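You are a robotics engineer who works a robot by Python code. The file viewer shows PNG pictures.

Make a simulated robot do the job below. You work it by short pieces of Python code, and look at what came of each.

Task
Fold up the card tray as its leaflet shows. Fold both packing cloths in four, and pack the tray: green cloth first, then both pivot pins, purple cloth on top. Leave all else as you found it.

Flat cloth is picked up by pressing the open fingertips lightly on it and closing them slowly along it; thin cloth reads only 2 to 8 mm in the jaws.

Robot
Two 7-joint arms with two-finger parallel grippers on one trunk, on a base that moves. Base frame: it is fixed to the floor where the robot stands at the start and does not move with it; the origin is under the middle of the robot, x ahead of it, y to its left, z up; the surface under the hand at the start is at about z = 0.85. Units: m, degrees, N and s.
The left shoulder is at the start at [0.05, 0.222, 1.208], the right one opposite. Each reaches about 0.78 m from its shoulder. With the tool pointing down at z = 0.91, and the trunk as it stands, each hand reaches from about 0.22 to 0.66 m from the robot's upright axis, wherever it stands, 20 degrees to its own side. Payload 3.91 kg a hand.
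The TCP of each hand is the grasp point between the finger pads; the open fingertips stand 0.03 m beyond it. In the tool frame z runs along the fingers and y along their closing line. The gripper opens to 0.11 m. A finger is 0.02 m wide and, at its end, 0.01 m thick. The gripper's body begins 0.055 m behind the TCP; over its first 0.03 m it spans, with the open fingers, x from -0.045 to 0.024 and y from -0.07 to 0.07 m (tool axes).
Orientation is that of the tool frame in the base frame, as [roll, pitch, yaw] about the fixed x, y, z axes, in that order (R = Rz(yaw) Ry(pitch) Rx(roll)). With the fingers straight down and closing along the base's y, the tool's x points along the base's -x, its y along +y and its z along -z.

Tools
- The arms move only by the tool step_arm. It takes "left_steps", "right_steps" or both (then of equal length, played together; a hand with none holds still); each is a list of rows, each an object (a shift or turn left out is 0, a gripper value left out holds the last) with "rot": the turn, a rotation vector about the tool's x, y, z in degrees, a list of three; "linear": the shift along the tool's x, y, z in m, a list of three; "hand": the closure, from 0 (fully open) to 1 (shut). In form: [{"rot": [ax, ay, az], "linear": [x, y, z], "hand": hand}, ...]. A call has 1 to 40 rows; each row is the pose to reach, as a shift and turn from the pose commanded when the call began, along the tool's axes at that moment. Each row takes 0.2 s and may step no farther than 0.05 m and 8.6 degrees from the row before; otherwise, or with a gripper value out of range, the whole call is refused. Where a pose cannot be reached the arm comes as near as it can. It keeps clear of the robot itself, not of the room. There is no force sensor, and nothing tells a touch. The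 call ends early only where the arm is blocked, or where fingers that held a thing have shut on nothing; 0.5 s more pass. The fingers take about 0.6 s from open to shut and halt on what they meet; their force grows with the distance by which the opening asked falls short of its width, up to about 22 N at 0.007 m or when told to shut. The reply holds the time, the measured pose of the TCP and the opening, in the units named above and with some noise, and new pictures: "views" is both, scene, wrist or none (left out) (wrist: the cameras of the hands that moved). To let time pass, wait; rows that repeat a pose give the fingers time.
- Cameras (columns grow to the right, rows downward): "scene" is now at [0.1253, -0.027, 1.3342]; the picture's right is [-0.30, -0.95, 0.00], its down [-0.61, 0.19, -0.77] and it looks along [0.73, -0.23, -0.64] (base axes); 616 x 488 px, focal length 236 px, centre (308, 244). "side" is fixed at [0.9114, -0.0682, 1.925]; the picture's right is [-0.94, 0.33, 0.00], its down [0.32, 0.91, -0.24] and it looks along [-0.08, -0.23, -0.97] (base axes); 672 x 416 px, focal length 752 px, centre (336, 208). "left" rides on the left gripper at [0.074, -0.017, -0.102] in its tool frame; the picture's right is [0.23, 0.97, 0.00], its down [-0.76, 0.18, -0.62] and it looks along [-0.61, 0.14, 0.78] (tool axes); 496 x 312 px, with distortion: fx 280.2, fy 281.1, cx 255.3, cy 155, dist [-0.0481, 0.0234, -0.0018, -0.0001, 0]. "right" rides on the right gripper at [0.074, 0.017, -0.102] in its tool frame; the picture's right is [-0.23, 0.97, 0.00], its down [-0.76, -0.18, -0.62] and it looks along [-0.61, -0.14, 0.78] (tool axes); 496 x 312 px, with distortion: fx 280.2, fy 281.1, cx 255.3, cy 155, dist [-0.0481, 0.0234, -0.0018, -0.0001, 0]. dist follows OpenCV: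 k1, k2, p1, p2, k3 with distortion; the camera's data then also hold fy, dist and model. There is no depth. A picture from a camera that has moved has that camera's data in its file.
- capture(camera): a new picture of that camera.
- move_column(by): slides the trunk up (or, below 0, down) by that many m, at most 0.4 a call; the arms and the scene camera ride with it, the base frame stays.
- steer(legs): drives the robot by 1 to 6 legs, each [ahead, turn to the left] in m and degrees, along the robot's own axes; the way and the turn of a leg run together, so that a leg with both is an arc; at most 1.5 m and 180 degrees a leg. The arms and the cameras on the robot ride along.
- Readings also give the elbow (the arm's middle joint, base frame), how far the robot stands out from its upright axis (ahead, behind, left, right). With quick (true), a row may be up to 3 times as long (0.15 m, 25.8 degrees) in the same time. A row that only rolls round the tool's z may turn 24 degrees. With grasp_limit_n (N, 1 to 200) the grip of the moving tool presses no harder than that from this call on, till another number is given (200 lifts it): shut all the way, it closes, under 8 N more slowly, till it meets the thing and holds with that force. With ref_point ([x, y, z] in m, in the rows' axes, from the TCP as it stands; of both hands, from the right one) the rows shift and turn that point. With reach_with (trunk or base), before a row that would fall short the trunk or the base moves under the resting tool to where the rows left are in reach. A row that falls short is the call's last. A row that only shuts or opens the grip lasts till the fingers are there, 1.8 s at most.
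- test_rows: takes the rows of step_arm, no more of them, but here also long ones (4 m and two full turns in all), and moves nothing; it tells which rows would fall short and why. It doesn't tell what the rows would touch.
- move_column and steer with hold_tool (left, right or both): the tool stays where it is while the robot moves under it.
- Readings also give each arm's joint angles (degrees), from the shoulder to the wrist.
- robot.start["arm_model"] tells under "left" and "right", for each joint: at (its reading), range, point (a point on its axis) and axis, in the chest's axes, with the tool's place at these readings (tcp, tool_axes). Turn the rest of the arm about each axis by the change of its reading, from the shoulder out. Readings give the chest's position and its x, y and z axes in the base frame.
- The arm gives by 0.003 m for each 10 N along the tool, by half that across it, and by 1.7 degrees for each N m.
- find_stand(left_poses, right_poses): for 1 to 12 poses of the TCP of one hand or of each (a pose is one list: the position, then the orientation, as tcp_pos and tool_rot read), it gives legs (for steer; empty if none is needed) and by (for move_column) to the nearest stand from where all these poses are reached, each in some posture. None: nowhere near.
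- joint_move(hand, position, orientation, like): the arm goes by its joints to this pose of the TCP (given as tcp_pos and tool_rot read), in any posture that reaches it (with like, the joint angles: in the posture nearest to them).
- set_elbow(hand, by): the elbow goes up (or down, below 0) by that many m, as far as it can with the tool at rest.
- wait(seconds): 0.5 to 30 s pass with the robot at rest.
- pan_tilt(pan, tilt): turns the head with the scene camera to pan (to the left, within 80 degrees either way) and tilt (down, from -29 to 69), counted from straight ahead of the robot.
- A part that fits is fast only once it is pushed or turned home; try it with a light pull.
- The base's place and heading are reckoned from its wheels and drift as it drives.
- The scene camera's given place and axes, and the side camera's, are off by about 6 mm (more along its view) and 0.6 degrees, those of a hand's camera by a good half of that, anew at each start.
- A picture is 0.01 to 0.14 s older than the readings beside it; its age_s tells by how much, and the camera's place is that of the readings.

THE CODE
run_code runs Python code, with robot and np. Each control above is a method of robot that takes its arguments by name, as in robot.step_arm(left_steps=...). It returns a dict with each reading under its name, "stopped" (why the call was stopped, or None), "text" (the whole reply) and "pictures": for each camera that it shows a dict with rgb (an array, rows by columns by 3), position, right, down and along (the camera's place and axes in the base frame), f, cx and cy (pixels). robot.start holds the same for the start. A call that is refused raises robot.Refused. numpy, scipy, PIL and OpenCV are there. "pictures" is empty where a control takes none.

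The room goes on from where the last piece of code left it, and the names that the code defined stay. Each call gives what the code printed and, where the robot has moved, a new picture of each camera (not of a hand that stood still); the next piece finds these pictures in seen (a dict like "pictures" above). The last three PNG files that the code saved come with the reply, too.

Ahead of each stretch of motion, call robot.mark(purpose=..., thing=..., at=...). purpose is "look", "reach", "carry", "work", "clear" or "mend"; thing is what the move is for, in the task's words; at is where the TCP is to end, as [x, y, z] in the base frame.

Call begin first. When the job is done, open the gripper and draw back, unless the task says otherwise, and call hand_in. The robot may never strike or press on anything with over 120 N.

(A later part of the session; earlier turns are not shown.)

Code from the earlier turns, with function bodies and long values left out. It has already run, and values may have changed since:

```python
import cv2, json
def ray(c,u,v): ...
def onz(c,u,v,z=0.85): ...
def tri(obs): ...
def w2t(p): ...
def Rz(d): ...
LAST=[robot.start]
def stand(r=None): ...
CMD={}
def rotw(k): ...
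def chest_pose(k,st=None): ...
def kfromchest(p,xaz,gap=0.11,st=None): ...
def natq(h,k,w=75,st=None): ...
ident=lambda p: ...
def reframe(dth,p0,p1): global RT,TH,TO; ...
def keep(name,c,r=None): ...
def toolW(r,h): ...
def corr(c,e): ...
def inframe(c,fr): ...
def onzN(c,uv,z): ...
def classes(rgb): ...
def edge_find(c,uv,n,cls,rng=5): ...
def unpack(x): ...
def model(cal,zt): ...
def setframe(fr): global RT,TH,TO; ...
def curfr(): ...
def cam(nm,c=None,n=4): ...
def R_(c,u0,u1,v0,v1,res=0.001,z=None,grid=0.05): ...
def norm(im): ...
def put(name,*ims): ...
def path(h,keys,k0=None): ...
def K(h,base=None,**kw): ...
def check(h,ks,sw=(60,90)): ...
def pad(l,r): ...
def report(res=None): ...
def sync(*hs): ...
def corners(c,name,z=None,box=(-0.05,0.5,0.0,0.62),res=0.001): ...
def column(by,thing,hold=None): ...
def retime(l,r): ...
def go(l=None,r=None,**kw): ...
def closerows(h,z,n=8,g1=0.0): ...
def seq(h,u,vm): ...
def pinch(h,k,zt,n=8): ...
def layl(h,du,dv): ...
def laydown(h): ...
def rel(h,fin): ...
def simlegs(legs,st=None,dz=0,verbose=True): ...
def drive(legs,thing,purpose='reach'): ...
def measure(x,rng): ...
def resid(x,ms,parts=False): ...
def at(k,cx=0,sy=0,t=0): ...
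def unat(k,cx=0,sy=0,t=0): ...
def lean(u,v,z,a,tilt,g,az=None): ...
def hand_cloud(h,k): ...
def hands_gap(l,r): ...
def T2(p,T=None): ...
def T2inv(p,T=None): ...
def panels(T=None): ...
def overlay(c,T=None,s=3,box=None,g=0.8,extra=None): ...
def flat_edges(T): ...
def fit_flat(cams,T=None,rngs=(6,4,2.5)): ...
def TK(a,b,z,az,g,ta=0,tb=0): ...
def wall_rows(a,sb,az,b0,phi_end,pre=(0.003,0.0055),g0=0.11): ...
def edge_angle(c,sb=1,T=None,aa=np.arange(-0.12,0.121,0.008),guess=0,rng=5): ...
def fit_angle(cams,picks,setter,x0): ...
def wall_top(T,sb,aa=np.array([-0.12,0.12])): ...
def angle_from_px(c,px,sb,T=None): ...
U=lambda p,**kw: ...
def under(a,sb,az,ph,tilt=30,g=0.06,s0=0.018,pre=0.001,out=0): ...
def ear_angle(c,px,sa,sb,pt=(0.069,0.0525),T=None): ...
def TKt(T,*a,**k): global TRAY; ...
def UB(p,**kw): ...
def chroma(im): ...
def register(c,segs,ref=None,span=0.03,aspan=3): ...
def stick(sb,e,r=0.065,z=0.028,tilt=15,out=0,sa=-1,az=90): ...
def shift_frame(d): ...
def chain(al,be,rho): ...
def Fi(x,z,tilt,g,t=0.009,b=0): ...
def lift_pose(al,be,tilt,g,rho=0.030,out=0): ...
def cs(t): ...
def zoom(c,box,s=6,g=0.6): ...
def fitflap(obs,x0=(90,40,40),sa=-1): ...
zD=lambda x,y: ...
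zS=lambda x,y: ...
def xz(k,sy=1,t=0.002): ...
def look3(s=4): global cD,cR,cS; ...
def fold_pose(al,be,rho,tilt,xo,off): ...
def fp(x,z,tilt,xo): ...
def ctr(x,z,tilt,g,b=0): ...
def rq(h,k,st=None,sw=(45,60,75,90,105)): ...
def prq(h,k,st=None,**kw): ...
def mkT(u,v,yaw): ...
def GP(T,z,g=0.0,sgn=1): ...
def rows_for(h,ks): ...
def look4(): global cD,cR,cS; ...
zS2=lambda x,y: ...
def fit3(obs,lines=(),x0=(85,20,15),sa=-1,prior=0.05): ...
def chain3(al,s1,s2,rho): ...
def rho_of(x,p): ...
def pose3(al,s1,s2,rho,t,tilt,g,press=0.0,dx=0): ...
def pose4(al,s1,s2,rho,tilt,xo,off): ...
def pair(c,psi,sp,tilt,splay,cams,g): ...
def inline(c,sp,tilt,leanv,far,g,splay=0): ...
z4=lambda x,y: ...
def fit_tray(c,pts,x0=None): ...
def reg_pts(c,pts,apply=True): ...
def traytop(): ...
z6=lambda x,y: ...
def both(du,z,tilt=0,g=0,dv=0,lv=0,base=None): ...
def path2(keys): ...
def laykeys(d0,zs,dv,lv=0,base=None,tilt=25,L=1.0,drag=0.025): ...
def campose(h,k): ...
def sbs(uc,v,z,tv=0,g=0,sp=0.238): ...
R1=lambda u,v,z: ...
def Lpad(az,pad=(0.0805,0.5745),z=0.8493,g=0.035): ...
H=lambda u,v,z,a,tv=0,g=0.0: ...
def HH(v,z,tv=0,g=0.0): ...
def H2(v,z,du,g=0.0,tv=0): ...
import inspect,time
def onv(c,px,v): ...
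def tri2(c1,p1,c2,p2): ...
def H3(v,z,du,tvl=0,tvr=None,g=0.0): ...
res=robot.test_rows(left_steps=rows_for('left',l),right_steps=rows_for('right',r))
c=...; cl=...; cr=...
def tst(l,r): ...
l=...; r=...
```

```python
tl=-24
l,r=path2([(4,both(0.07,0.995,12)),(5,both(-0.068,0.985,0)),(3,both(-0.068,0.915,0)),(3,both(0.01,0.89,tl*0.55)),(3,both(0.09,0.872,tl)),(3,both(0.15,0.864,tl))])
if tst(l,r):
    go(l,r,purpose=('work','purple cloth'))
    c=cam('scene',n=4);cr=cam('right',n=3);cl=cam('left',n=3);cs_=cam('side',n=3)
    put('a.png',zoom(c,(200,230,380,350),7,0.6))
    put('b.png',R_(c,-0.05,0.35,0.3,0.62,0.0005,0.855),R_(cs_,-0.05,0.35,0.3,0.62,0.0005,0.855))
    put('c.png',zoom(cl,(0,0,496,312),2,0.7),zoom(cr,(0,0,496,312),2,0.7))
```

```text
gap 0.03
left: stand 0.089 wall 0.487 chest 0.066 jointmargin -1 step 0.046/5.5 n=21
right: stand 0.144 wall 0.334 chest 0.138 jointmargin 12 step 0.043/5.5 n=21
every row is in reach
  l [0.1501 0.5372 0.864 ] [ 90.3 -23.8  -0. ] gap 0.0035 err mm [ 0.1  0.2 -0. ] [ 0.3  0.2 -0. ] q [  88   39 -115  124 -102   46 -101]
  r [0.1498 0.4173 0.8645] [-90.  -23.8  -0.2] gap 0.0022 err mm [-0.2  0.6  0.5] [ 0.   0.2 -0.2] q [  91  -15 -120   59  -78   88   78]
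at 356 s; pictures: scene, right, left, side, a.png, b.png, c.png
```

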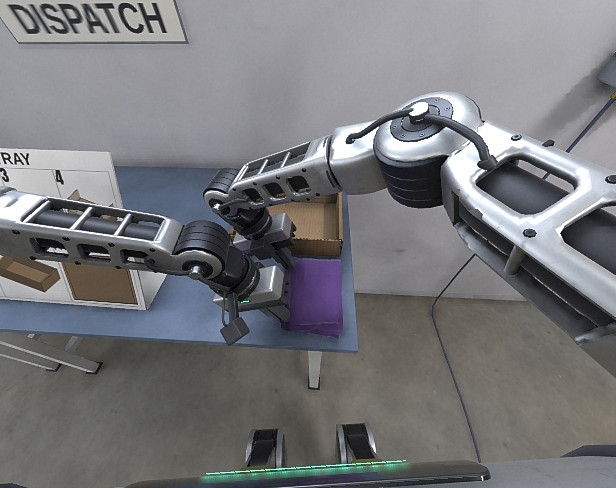

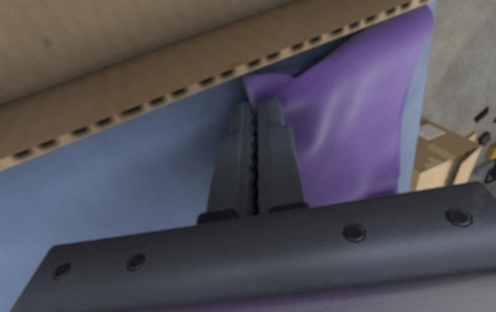

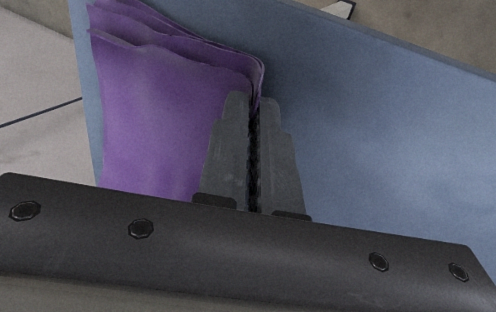

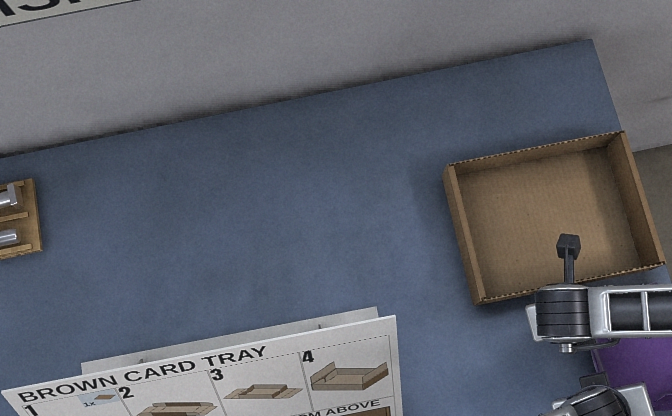

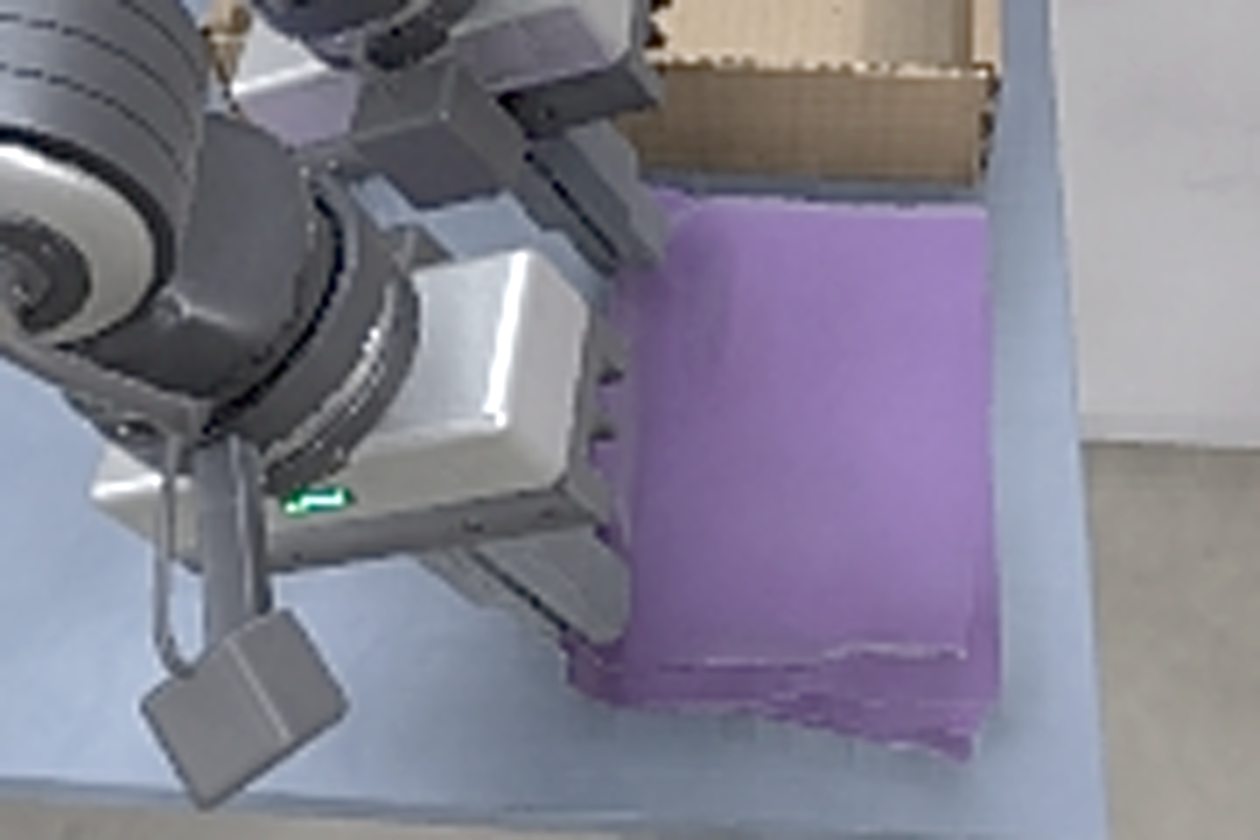

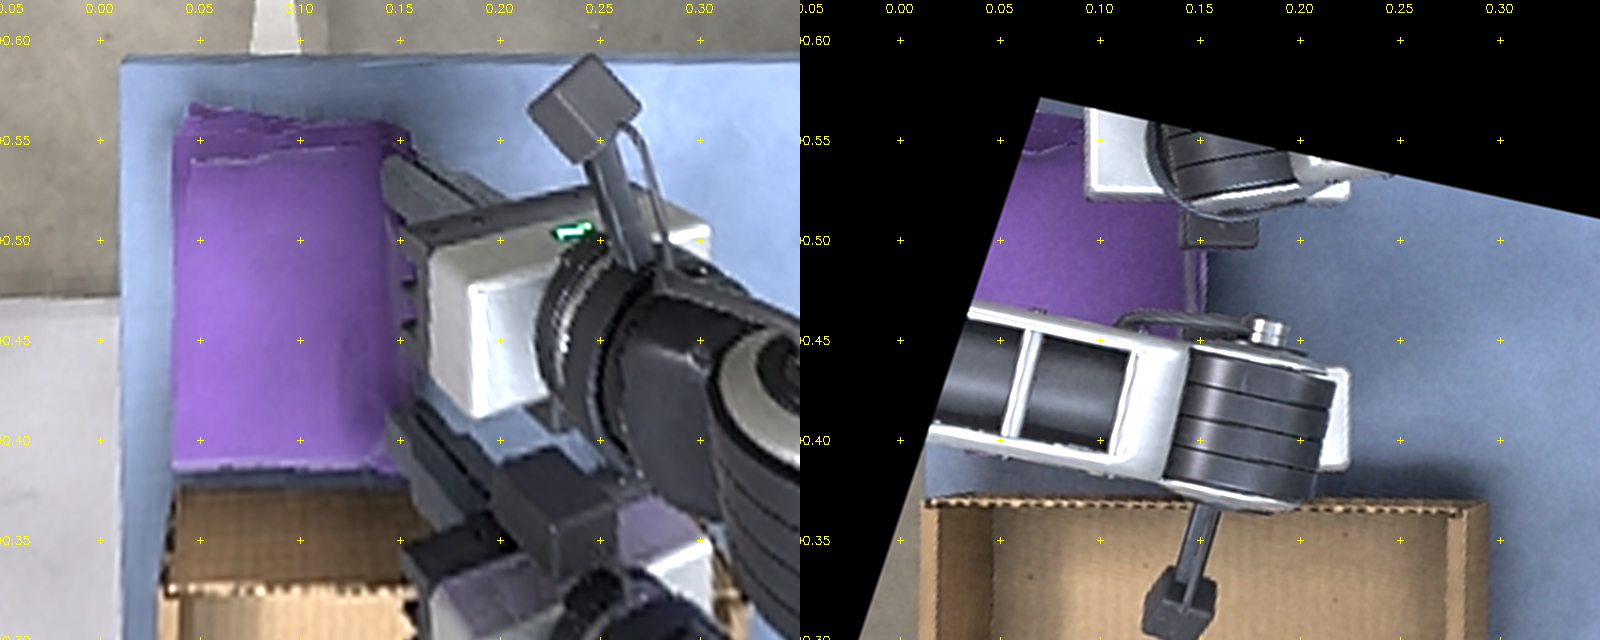

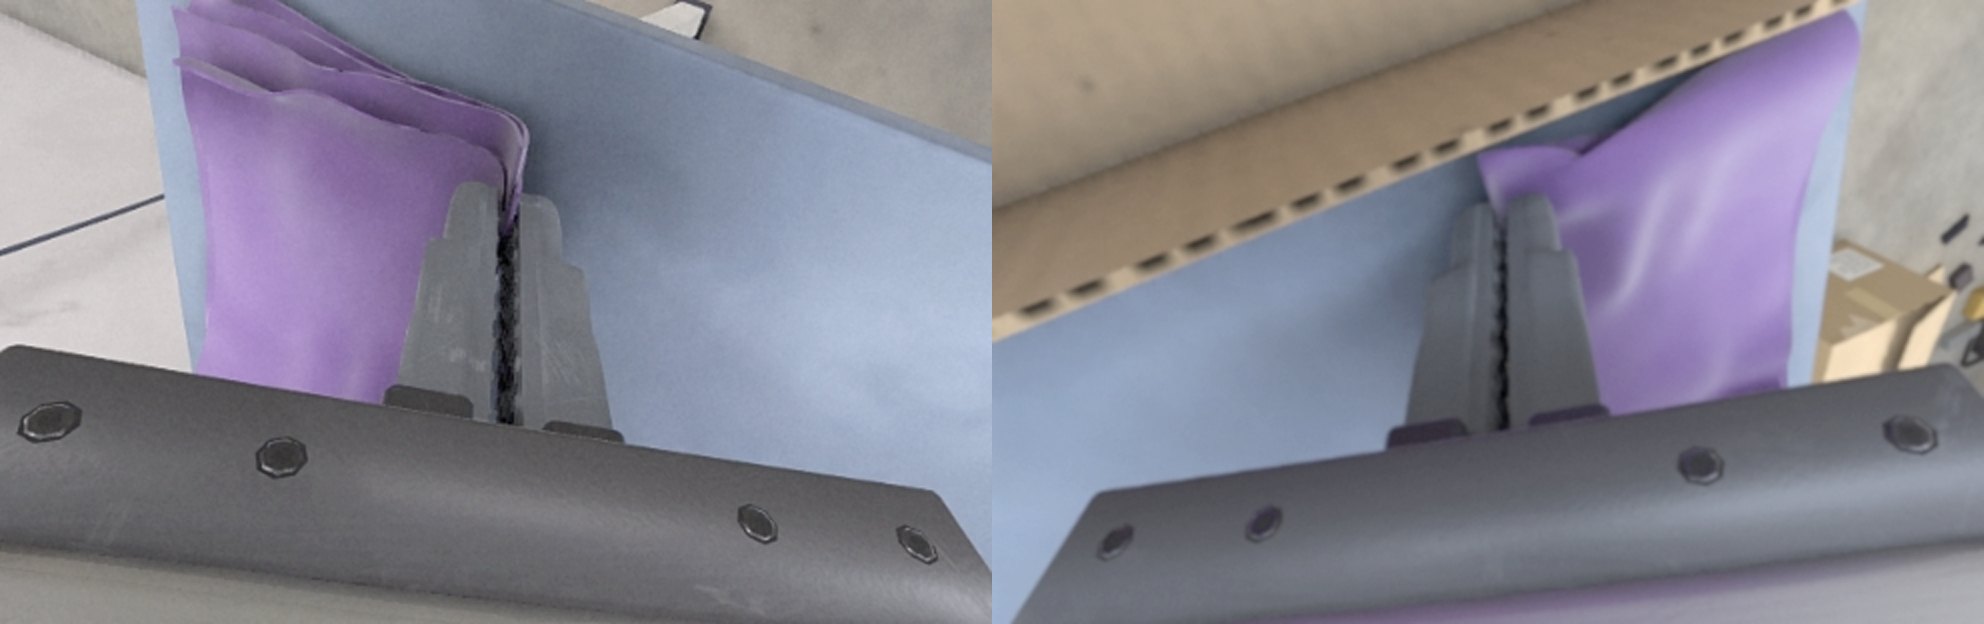

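```python
TL=kfromchest([0.34,0.19,1.0],-90,0.045);TR=kfromchest([0.34,-0.19,1.0],90,0.045);TL[3]+=360 if TL[3]<0 else 0
print(TL,TR)
a=both(0.160,0.867,-24,0.030);b=both(0.178,0.908,-20,0.04)
l=path('left',[(3,a[0]),(3,b[0]),(4,H(0.24,0.545,0.96,100,0,0.045)),(9,TL)])
r=path('right',[(3,a[1]),(3,b[1]),(4,H(0.10,0.42,0.965,-85,0,0.045)),(9,TR)])
if tst(l,r):
    go(l,r,purpose=('clear','purple cloth'))
    c=cam('scene',n=6);cs_=cam('side',n=4)
    put('a.png',zoom(c,(220,230,380,350),8,0.6))
    put('b.png',R_(c,-0.05,0.35,0.3,0.62,0.0005,0.86),R_(cs_,-0.05,0.35,0.3,0.62,0.0005,0.86))
```

```text
[  0.303    0.5254   1.     186.4734   0.       0.       0.045 ] [-0.0746  0.4825  1.      6.4734  0.      0.      0.045 ]
gap 0.02
left: stand 0.113 wall 0.468 chest 0.091 jointmargin 13 step 0.020/7.9 n=23
right: stand 0.129 wall 0.334 chest 0.136 jointmargin 9 step 0.031/8.0 n=23
every row is in reach
  l [0.3023 0.5251 0.9999] [186.4  -0.    0.1] gap 0.0442 err mm [-0.7 -0.3 -0.1] [-0.1 -0.   0.1] q [ 118   53 -114  128  -78   79  -20]
  r [-0.0754  0.4829  0.9995] [6.5 0.1 0.1] gap 0.0442 err mm [-0.8  0.3 -0.5] [0.  0.1 0.1] q [ 108   55 -102  128  -81   86  -19]
at 361 s; pictures: scene, right, left, side, a.png, b.png
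```

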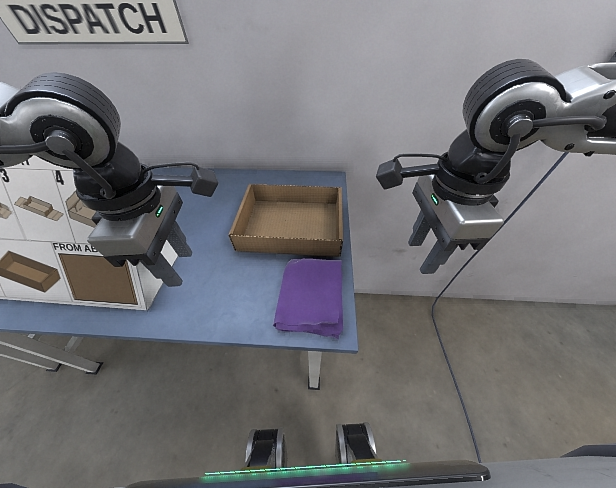

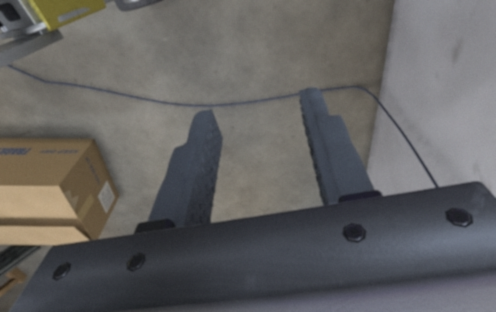

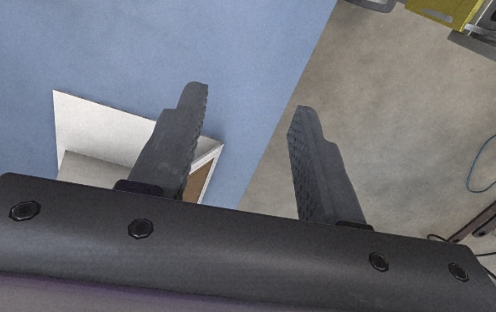

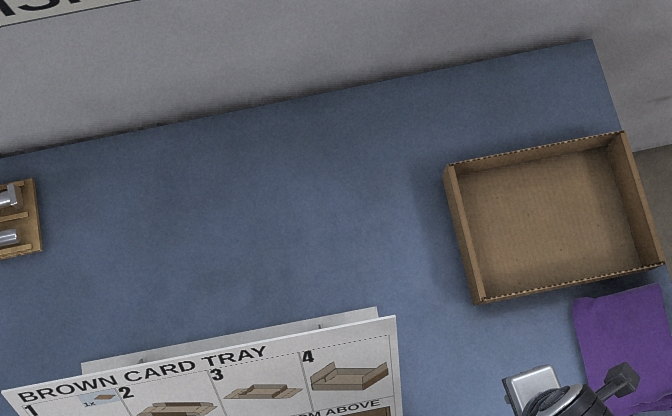

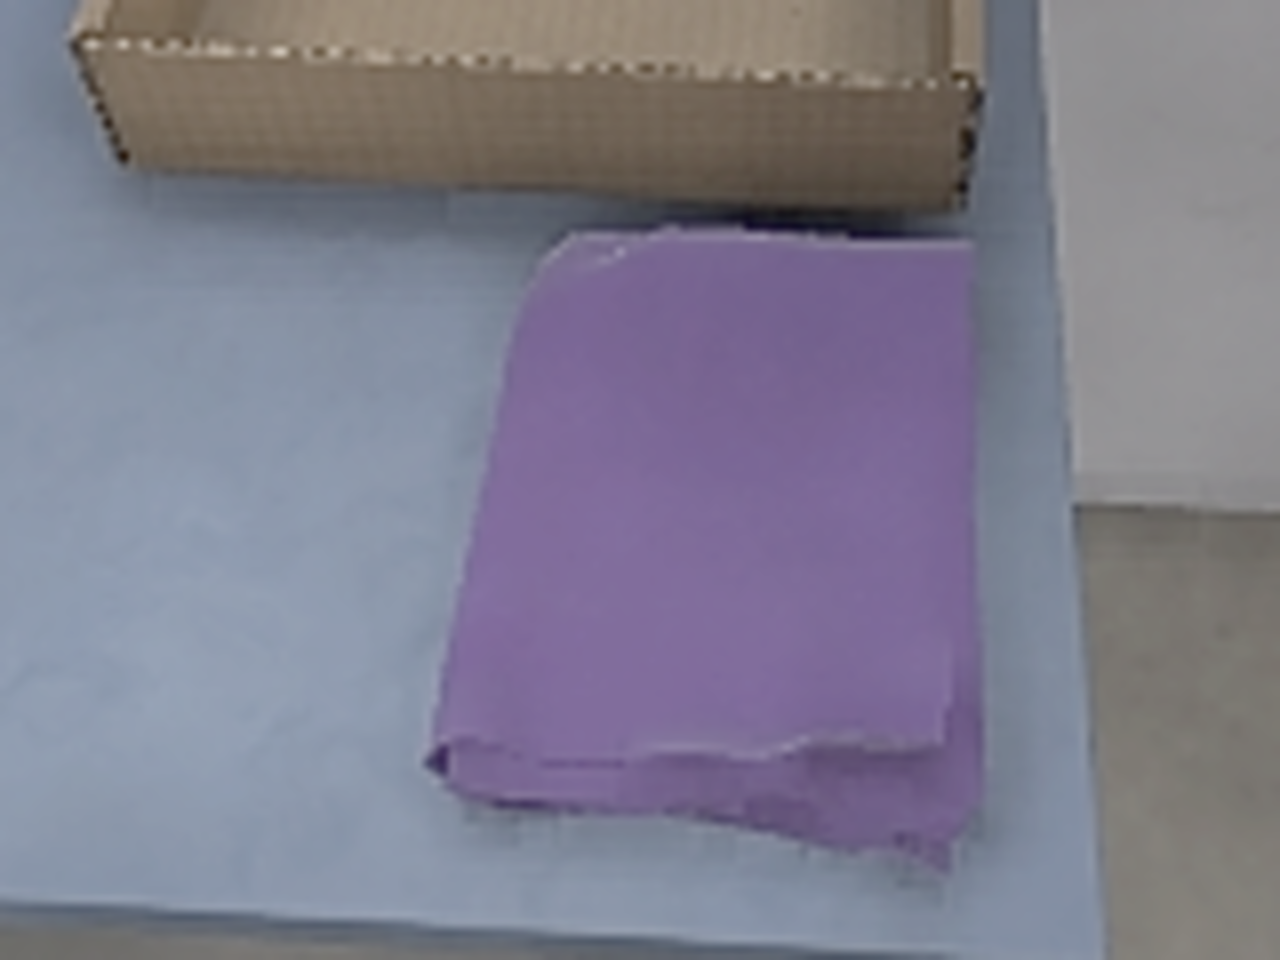

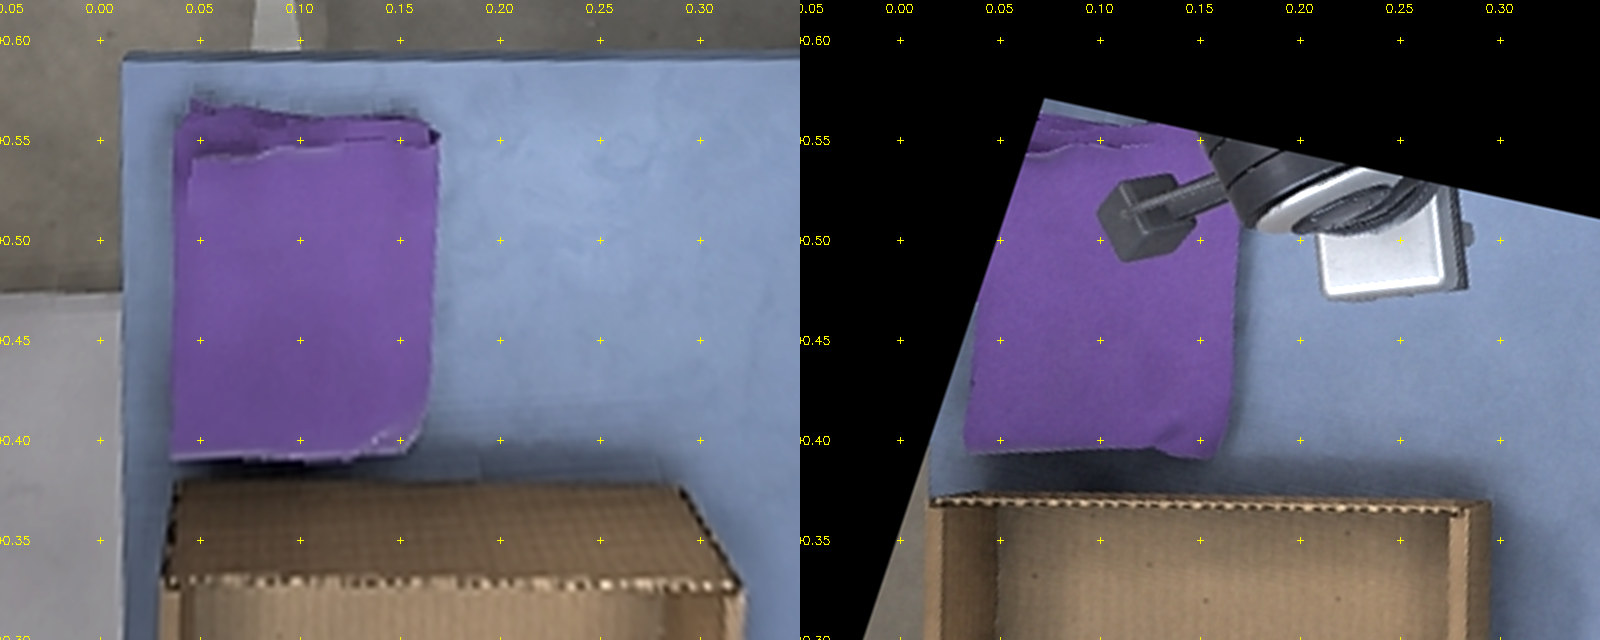

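```python
REFd=cam('scene',n=8);cl=cam('left',n=2);cr=cam('right',n=2)
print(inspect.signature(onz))
for nm,cc,px in [('cable',cl,(468,185)),('bar',cl,(455,235)),('bar2',cl,(495,205)),('box',cr,(95,140)),('box',cr,(0,140)),('box',cr,(118,185)),('base',cl,(400,5))]:
    o,d=ray(cc,*px);print(nm,np.round(o-o[2]/d[2]*d,2))
simlegs([[-0.16,83.5],[1.0,0],[0.16,-90]])
put('a.png',zoom(cl,(300,0,496,312),3,0.6))
```

```text
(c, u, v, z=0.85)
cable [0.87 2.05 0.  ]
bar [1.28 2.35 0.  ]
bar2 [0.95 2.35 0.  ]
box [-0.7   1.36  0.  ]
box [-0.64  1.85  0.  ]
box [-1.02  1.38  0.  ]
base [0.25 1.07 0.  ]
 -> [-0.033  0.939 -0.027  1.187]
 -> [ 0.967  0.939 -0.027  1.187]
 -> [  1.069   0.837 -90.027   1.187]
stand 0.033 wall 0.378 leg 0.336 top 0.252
at 361 s; pictures: a.png
```

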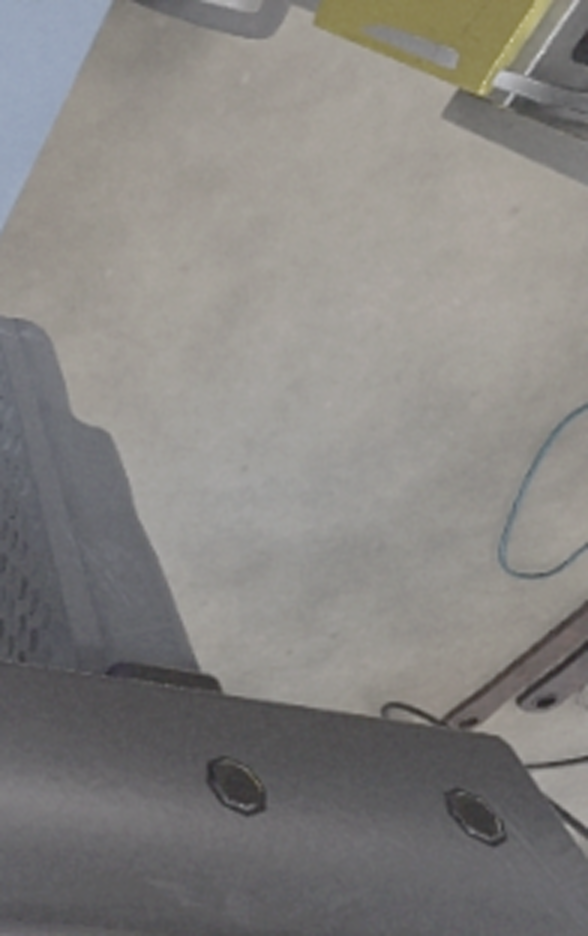

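```python
print(w2t(LAST[0]['left_elbow']),w2t(LAST[0]['right_elbow']))
for a in(0.24,0.30):
    simlegs([[-a,83.5],[1.0,0],[a,-90]])
```

```text
[0.5477 0.6692 1.27  ] [-0.3517  0.5647  1.238 ]
 -> [-0.088  0.988 -0.027  1.187]
 -> [ 0.912  0.987 -0.027  1.187]
 -> [  1.065   0.835 -90.027   1.187]
stand 0.031 wall 0.416 leg 0.338 top 0.250
 -> [-0.129  1.024 -0.027  1.187]
 -> [ 0.871  1.024 -0.027  1.187]
 -> [  1.062   0.833 -90.027   1.187]
stand 0.029 wall 0.421 leg 0.339 top 0.248
at 361 s; pictures: none, as the robot has not moved
```

```python
e=simlegs([[-0.20,83.5],[1.04,0]])
for a in([0.20,-90],[0.20,-85]):
    simlegs([a],st=e)
```

```text
-> [-0.06   0.964 -0.027  1.187]
 -> [ 0.98   0.963 -0.027  1.187]
stand 0.112 wall 0.397 leg 0.337 top 0.262
Traceback (most recent call last):
  File "code178", line 3, in <module>
    simlegs([a],st=e)
    ~~~~~~~^^^^^^^^^^
  File "code29", line 3, in simlegs
    st=np.array(st or stand());st[3]+=dz;r=LAST[0];B=[];rad=[]
                ^^^^^^^^^^^^^
ValueError: The truth value of an array with more than one element is ambiguous. Use a.any() or a.all()
at 361 s; pictures: none, as the robot has not moved
```

```python
drive([[-0.20,83.5],[1.02,0]],'green cloth')
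c=cam('scene',n=6)
put('a.png',zoom(c,(0,0,616,488),2,0.7))
put('b.png',R_(c,0.7,1.8,0.0,1.0,0.001))
```

```text
stand 0.112 wall 0.397 leg 0.337 top 0.262
None [ 0.958  0.975 -0.227  1.187]
at 370 s; pictures: scene, right, left, side, a.png, b.png
```

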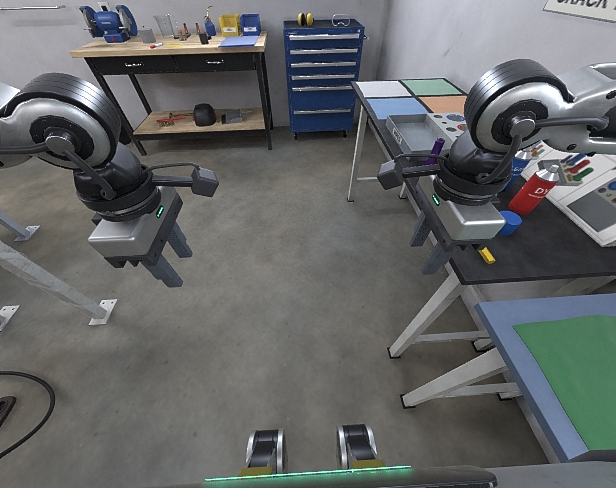

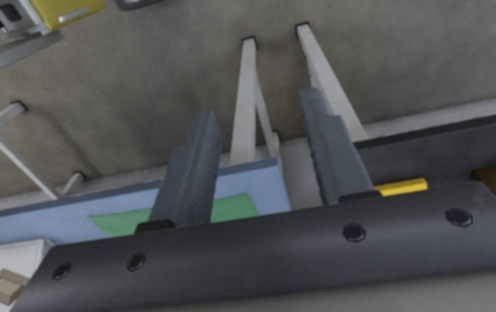

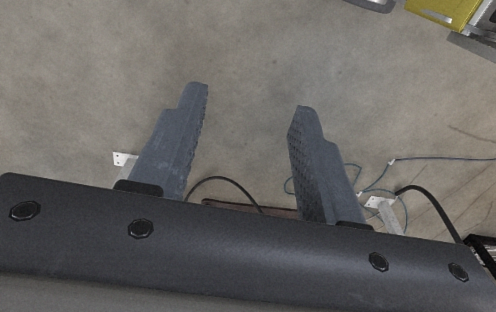

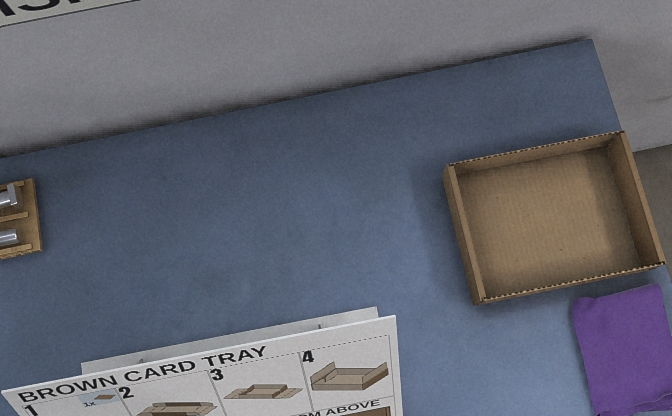

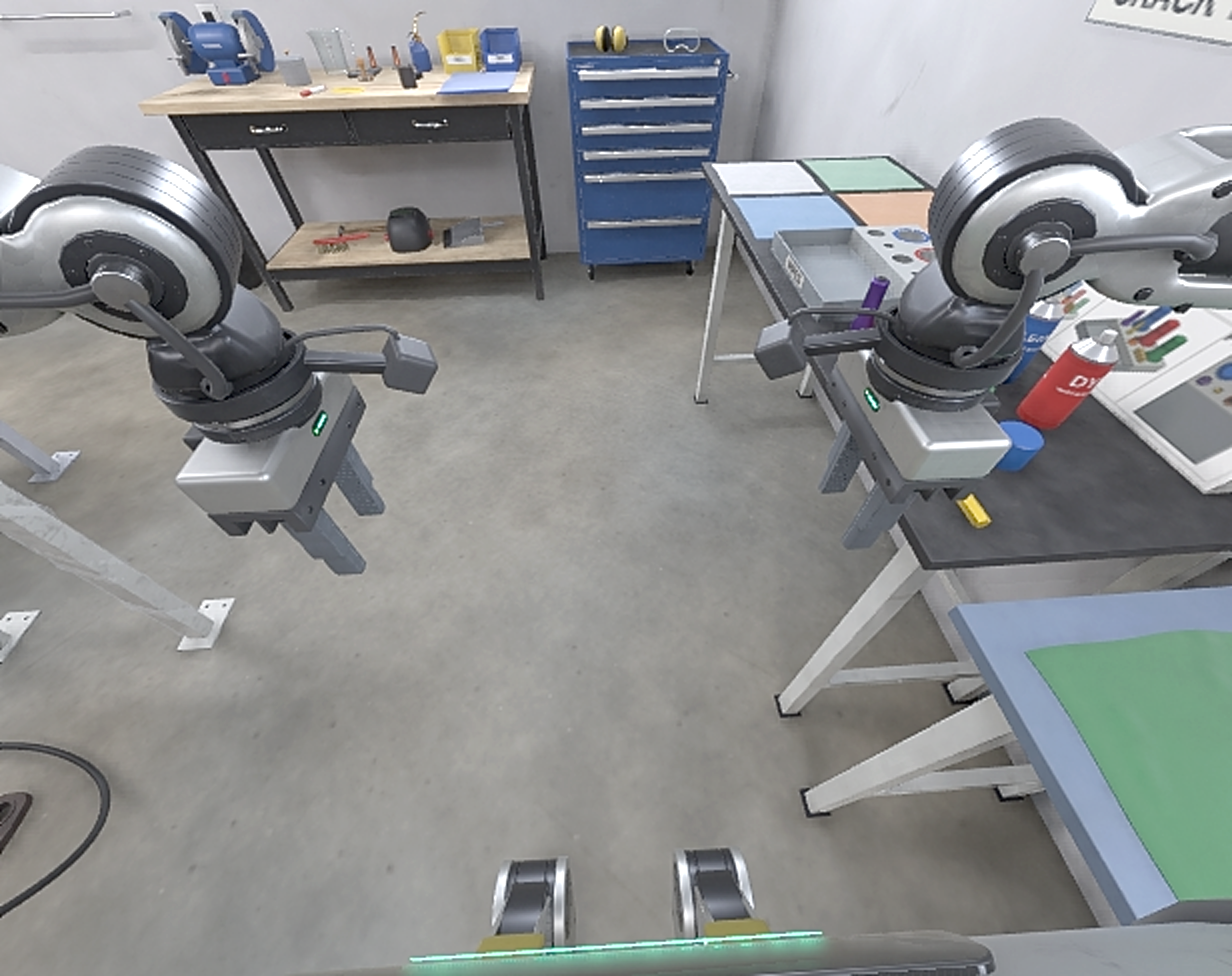

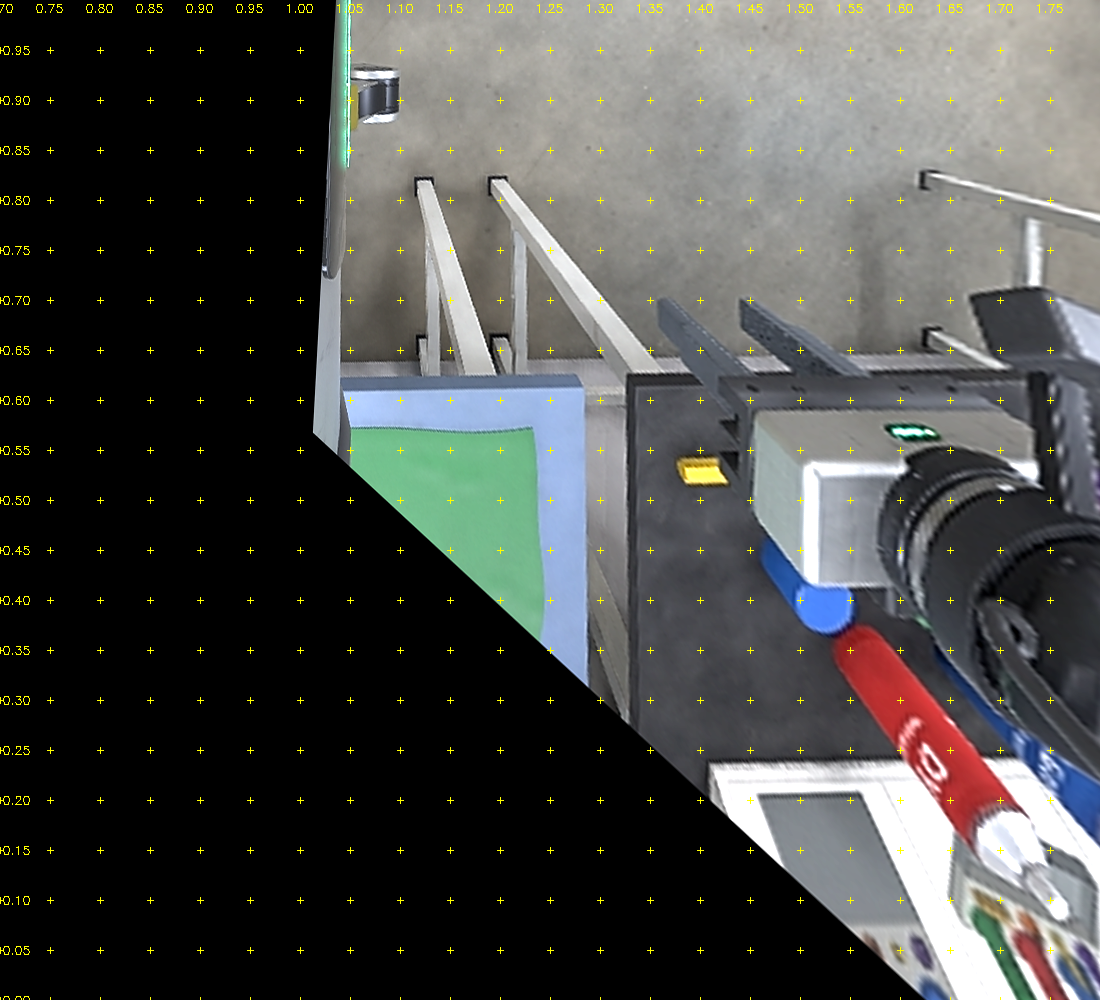

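```python
reframe(0,np.array([1.285,0.611]),np.array([1.262,0.585]));sync();print(stand())
legs=[[0.05,0],[0.178,-89.8]]
e=simlegs(legs)
drive(legs,'green cloth')
c=cam('scene',n=8)
put('a.png',zoom(c,(100,100,520,400),3,0.7))
put('b.png',R_(c,0.75,1.4,-0.05,0.65,0.0007))
```

```text
(np.float64(0.935301364037983), np.float64(0.9488425888061487), np.float64(-0.22658780672476553), np.float64(1.1868))
 -> [ 0.985  0.949 -0.227  1.187]
 -> [  1.098   0.835 -90.027   1.187]
stand 0.043 wall 0.387 leg 0.332 top 0.250
stand 0.043 wall 0.387 leg 0.332 top 0.250
None [  1.097   0.835 -91.727   1.187]
at 375 s; pictures: scene, right, left, side, a.png, b.png
```

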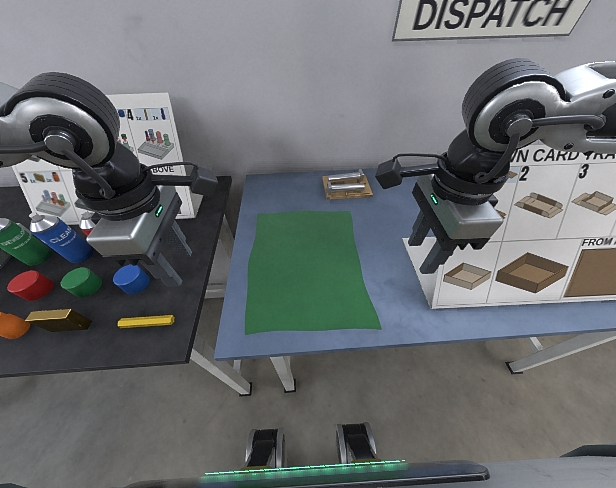

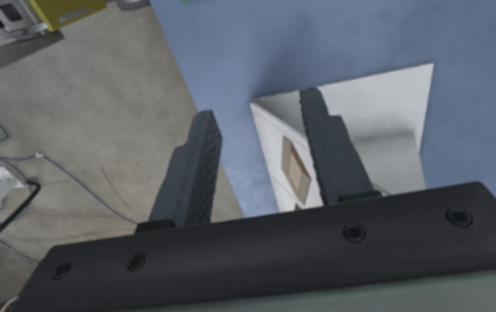

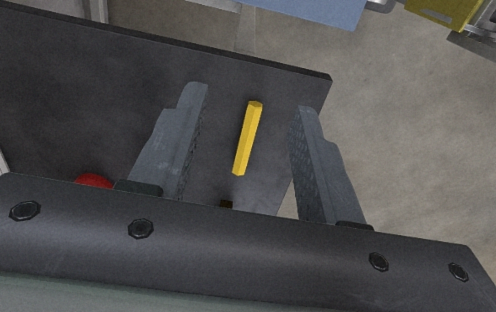

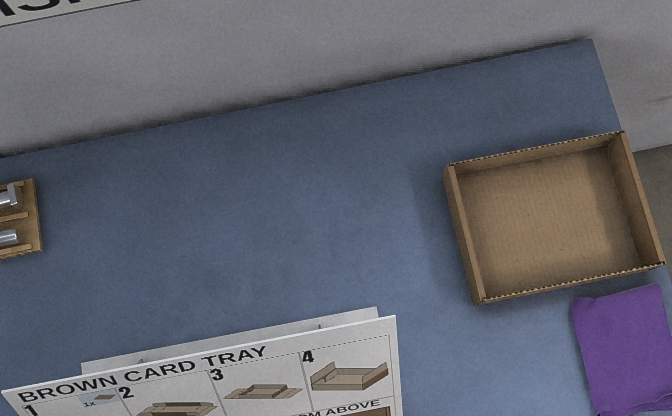

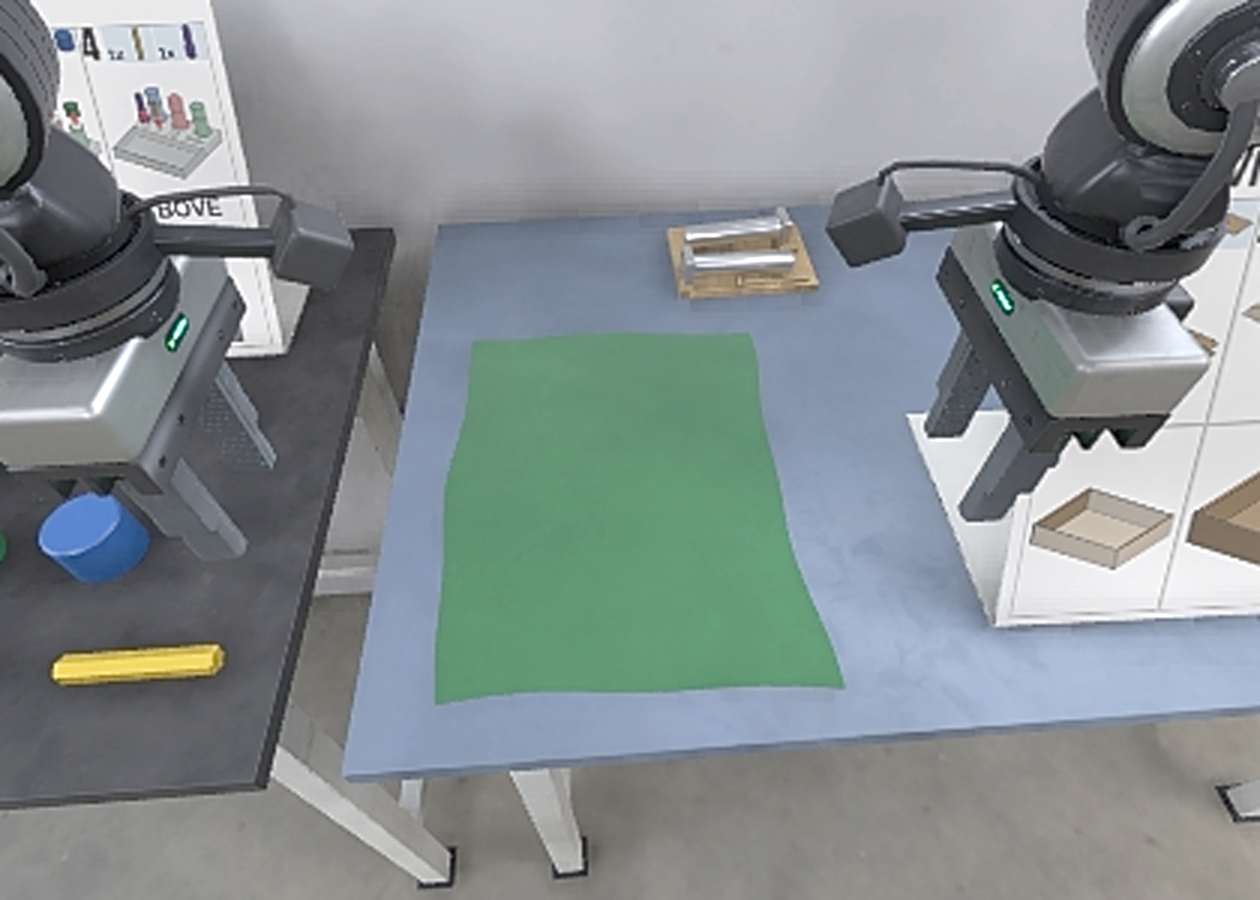

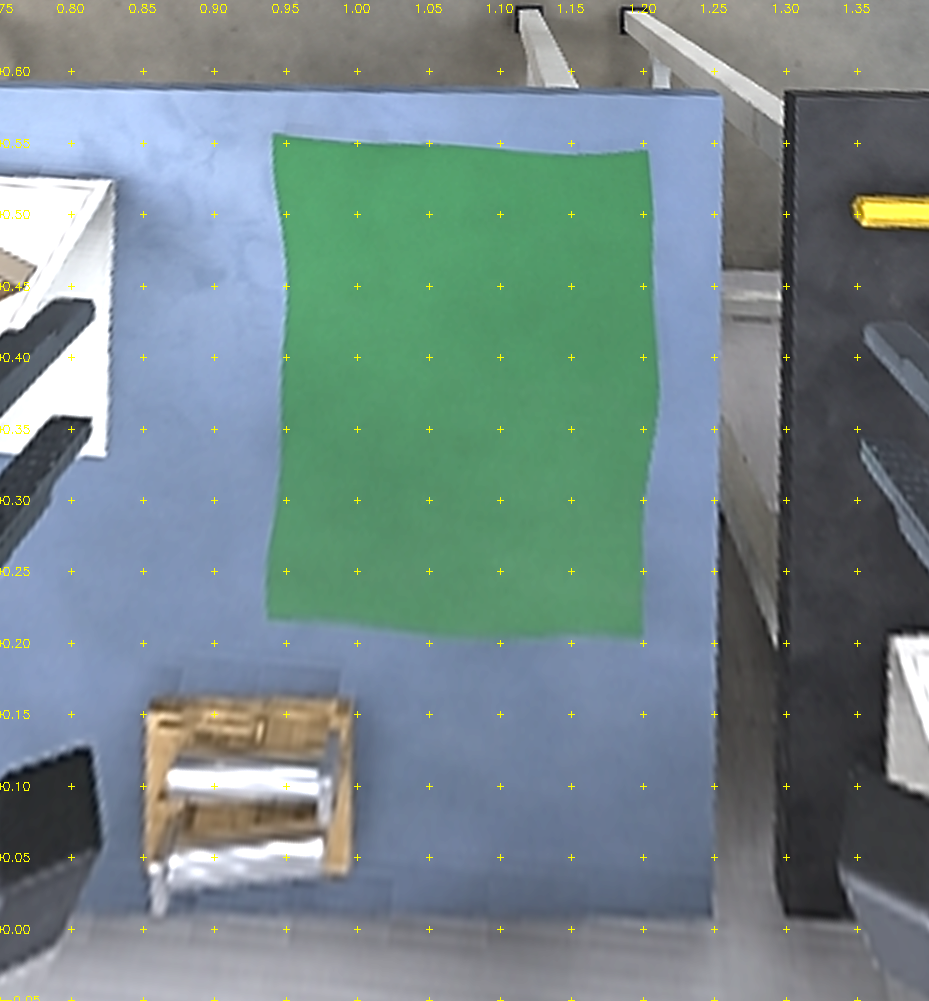

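```python
cs_=cam('side',n=8)
put('a.png',R_(cs_,0.78,1.04,-0.02,0.36,0.0005,0.85,0.02),R_(c,0.78,1.04,-0.02,0.36,0.0005,0.85,0.02))
for px in [(215.3,357),(246.5,175.3),(432.5,308.5),(402,238.5),(615,330),(326,199),(373,197)]: print(px,np.round(onz(c,*px),4))
```

```text
(215.3, 357) [1.2522 0.5813 0.85  ]
(246.5, 175.3) [1.2454 0.0127 0.85  ]
(432.5, 308.5) [0.8253 0.5246 0.85  ]
(402, 238.5) [0.8234 0.334  0.85  ]
(615, 330) [0.4995 0.5961 0.85  ]
(326, 199) [0.9963 0.1602 0.85  ]
(373, 197) [0.8543 0.1641 0.85  ]
at 375 s; pictures: a.png
```

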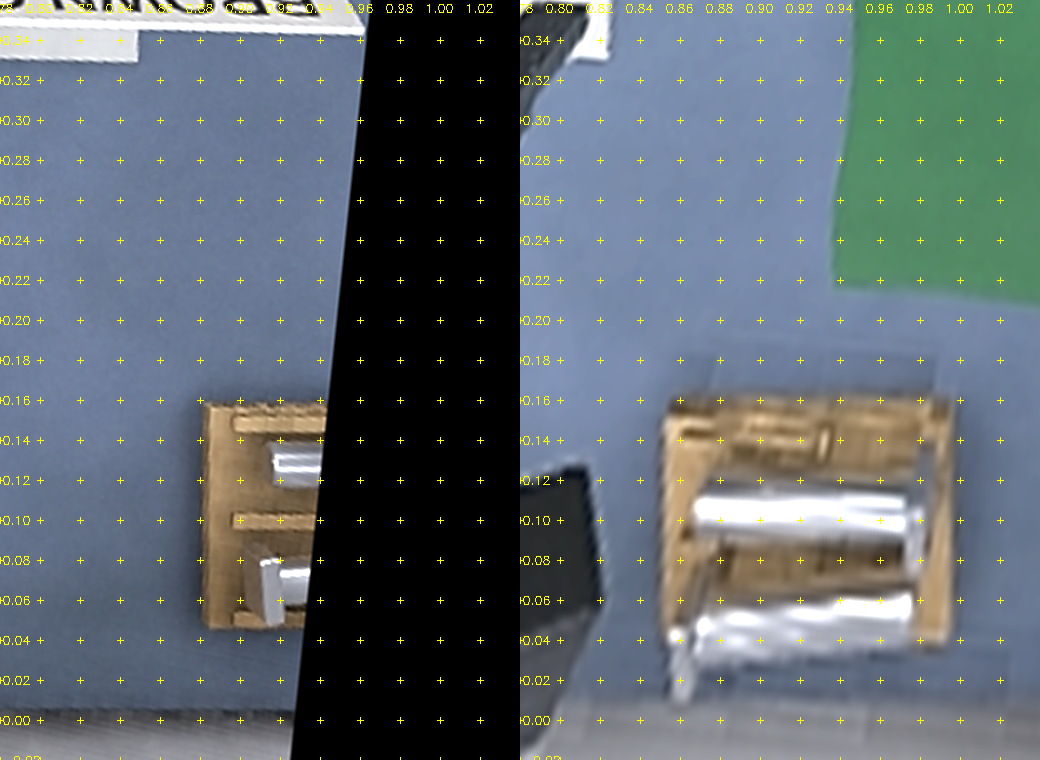

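```python
reframe(0.7,np.array([0.8234,0.334]),np.array([0.849,0.331]))
for h in CMD: CMD[h][3]+=0.7
sync();print(np.round(stand(),4),CMD)
c=cam('scene',n=10);REFg=c
for px in [(215.3,357),(246.5,175.3),(432.5,308.5),(402,238.5),(615,328),(326,199),(373,197)]: print(px,np.round(onz(c,*px),4))
box=(0.9,1.32,0.17,0.6)
G=corners(c,'green',0.851,box,0.0005);print(G)
im=R_(c,*box,0.0005,0.851,0);m=classes(cv2.GaussianBlur(im,(3,3),0.8))['green']
for u in(0.98,0.99,1.05,1.1,1.15,1.2,1.215):
    j=int((u-box[0])/0.0005);vv=box[3]-np.nonzero(m[:,j])[0]*0.0005;print('u',u,vv.min().round(4),vv.max().round(4),((vv.min()+vv.max())/2).round(4))
for v in(0.23,0.3,0.36,0.38,0.40,0.46,0.53):
    i=int((box[3]-v)/0.0005);uu=box[0]+np.nonzero(m[i])[0]*0.0005;print('v',v,uu.min().round(4),uu.max().round(4),((uu.min()+uu.max())/2).round(4))
put('b.png',R_(c,*box,0.0005,0.851))
```

```text
[  1.1166   0.835  -91.0266   1.1868] {'left': array([  1.2997,   0.4914,   1.0002, 179.2734,   0.0013,   0.1   ,   0.045 ]), 'right': array([ 0.9199,  0.499 ,  1.0003, -1.2266,  0.0021,  0.1   ,  0.045 ])}
(215.3, 357) [1.2748 0.5835 0.85  ]
(246.5, 175.3) [1.2749 0.0149 0.85  ]
(432.5, 308.5) [0.8486 0.5216 0.85  ]
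(402, 238.5) [0.849 0.331 0.85 ]
(615, 328) [0.5185 0.5855 0.85  ]
(326, 199) [1.024  0.1593 0.85  ]
(373, 197) [0.882  0.1615 0.85  ]
[[0.9655 0.2195]
 [1.2225 0.2075]
 [1.225  0.5455]
 [0.965  0.5535]]
u 0.98 0.2175 0.553 0.3852
u 0.99 0.2165 0.552 0.3842
u 1.05 0.212 0.549 0.3805
u 1.1 0.206 0.548 0.377
u 1.15 0.2065 0.544 0.3752
u 1.2 0.209 0.544 0.3765
u 1.215 0.2075 0.5455 0.3765
v 0.23 0.9645 1.225 1.0948
v 0.3 0.9705 1.2255 1.098
v 0.36 0.973 1.2335 1.1032
v 0.38 0.973 1.2355 1.1042
v 0.4 0.9735 1.234 1.1038
v 0.46 0.975 1.23 1.1025
v 0.53 0.965 1.2275 1.0962
at 375 s; pictures: b.png
```

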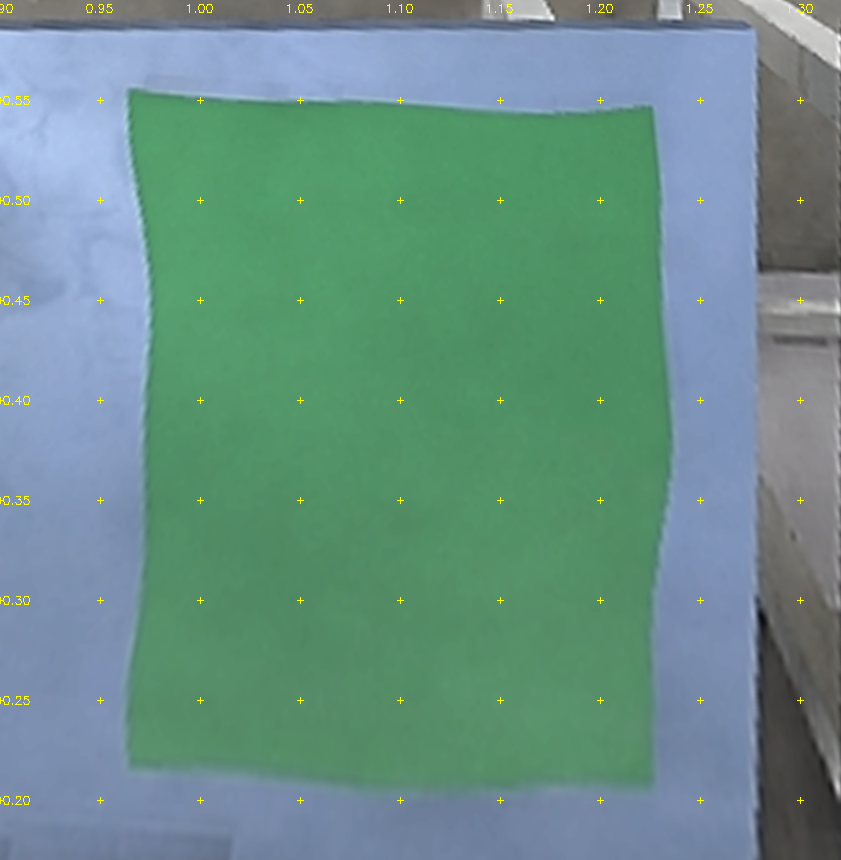

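```python
GL=H(1.221,0.3785,0.8496,178,0,0.045);GR=H(0.987,0.387,0.8496,-2,0,0.045)
l,r=path2([(5,(K('left',GL,z=0.965,dv=0.01,du=0.004),K('right',GR,z=0.965,dv=0.01,du=-0.004)))])
if tst(l,r):
    go(l,r,purpose=('reach','green cloth'))
    cr=cam('right',n=4);cl=cam('left',n=4)
    put('a.png',R_(cr,0.82,1.08,0.0,0.6,0.0006,0.851,0.02),R_(cl,1.12,1.32,0.0,0.6,0.0006,0.851,0.02))
    put('c.png',zoom(cl,(0,0,496,312),2,0.7),zoom(cr,(0,0,496,312),2,0.7))
```

```text
gap 0.032
left: stand 0.262 wall 0.330 chest 0.157 jointmargin 19 step 0.039/0.4 n=5
right: stand 0.047 wall 0.339 chest 0.156 jointmargin 19 step 0.037/0.2 n=5
every row is in reach
  l [1.2251 0.3888 0.9647] [178.3   0.2  -0. ] gap 0.0442 err mm [ 0.1  0.3 -0.3] [ 0.3  0.2 -0. ] q [ 107   31 -113  100  -78   75  -26]
  r [0.9827 0.3969 0.9652] [-1.7  0.   0.3] gap 0.0442 err mm [-0.3 -0.1  0.2] [0.3 0.  0.3] q [  99   35 -102  101  -84   82  -24]
at 376 s; pictures: scene, right, left, side, a.png, c.png
```

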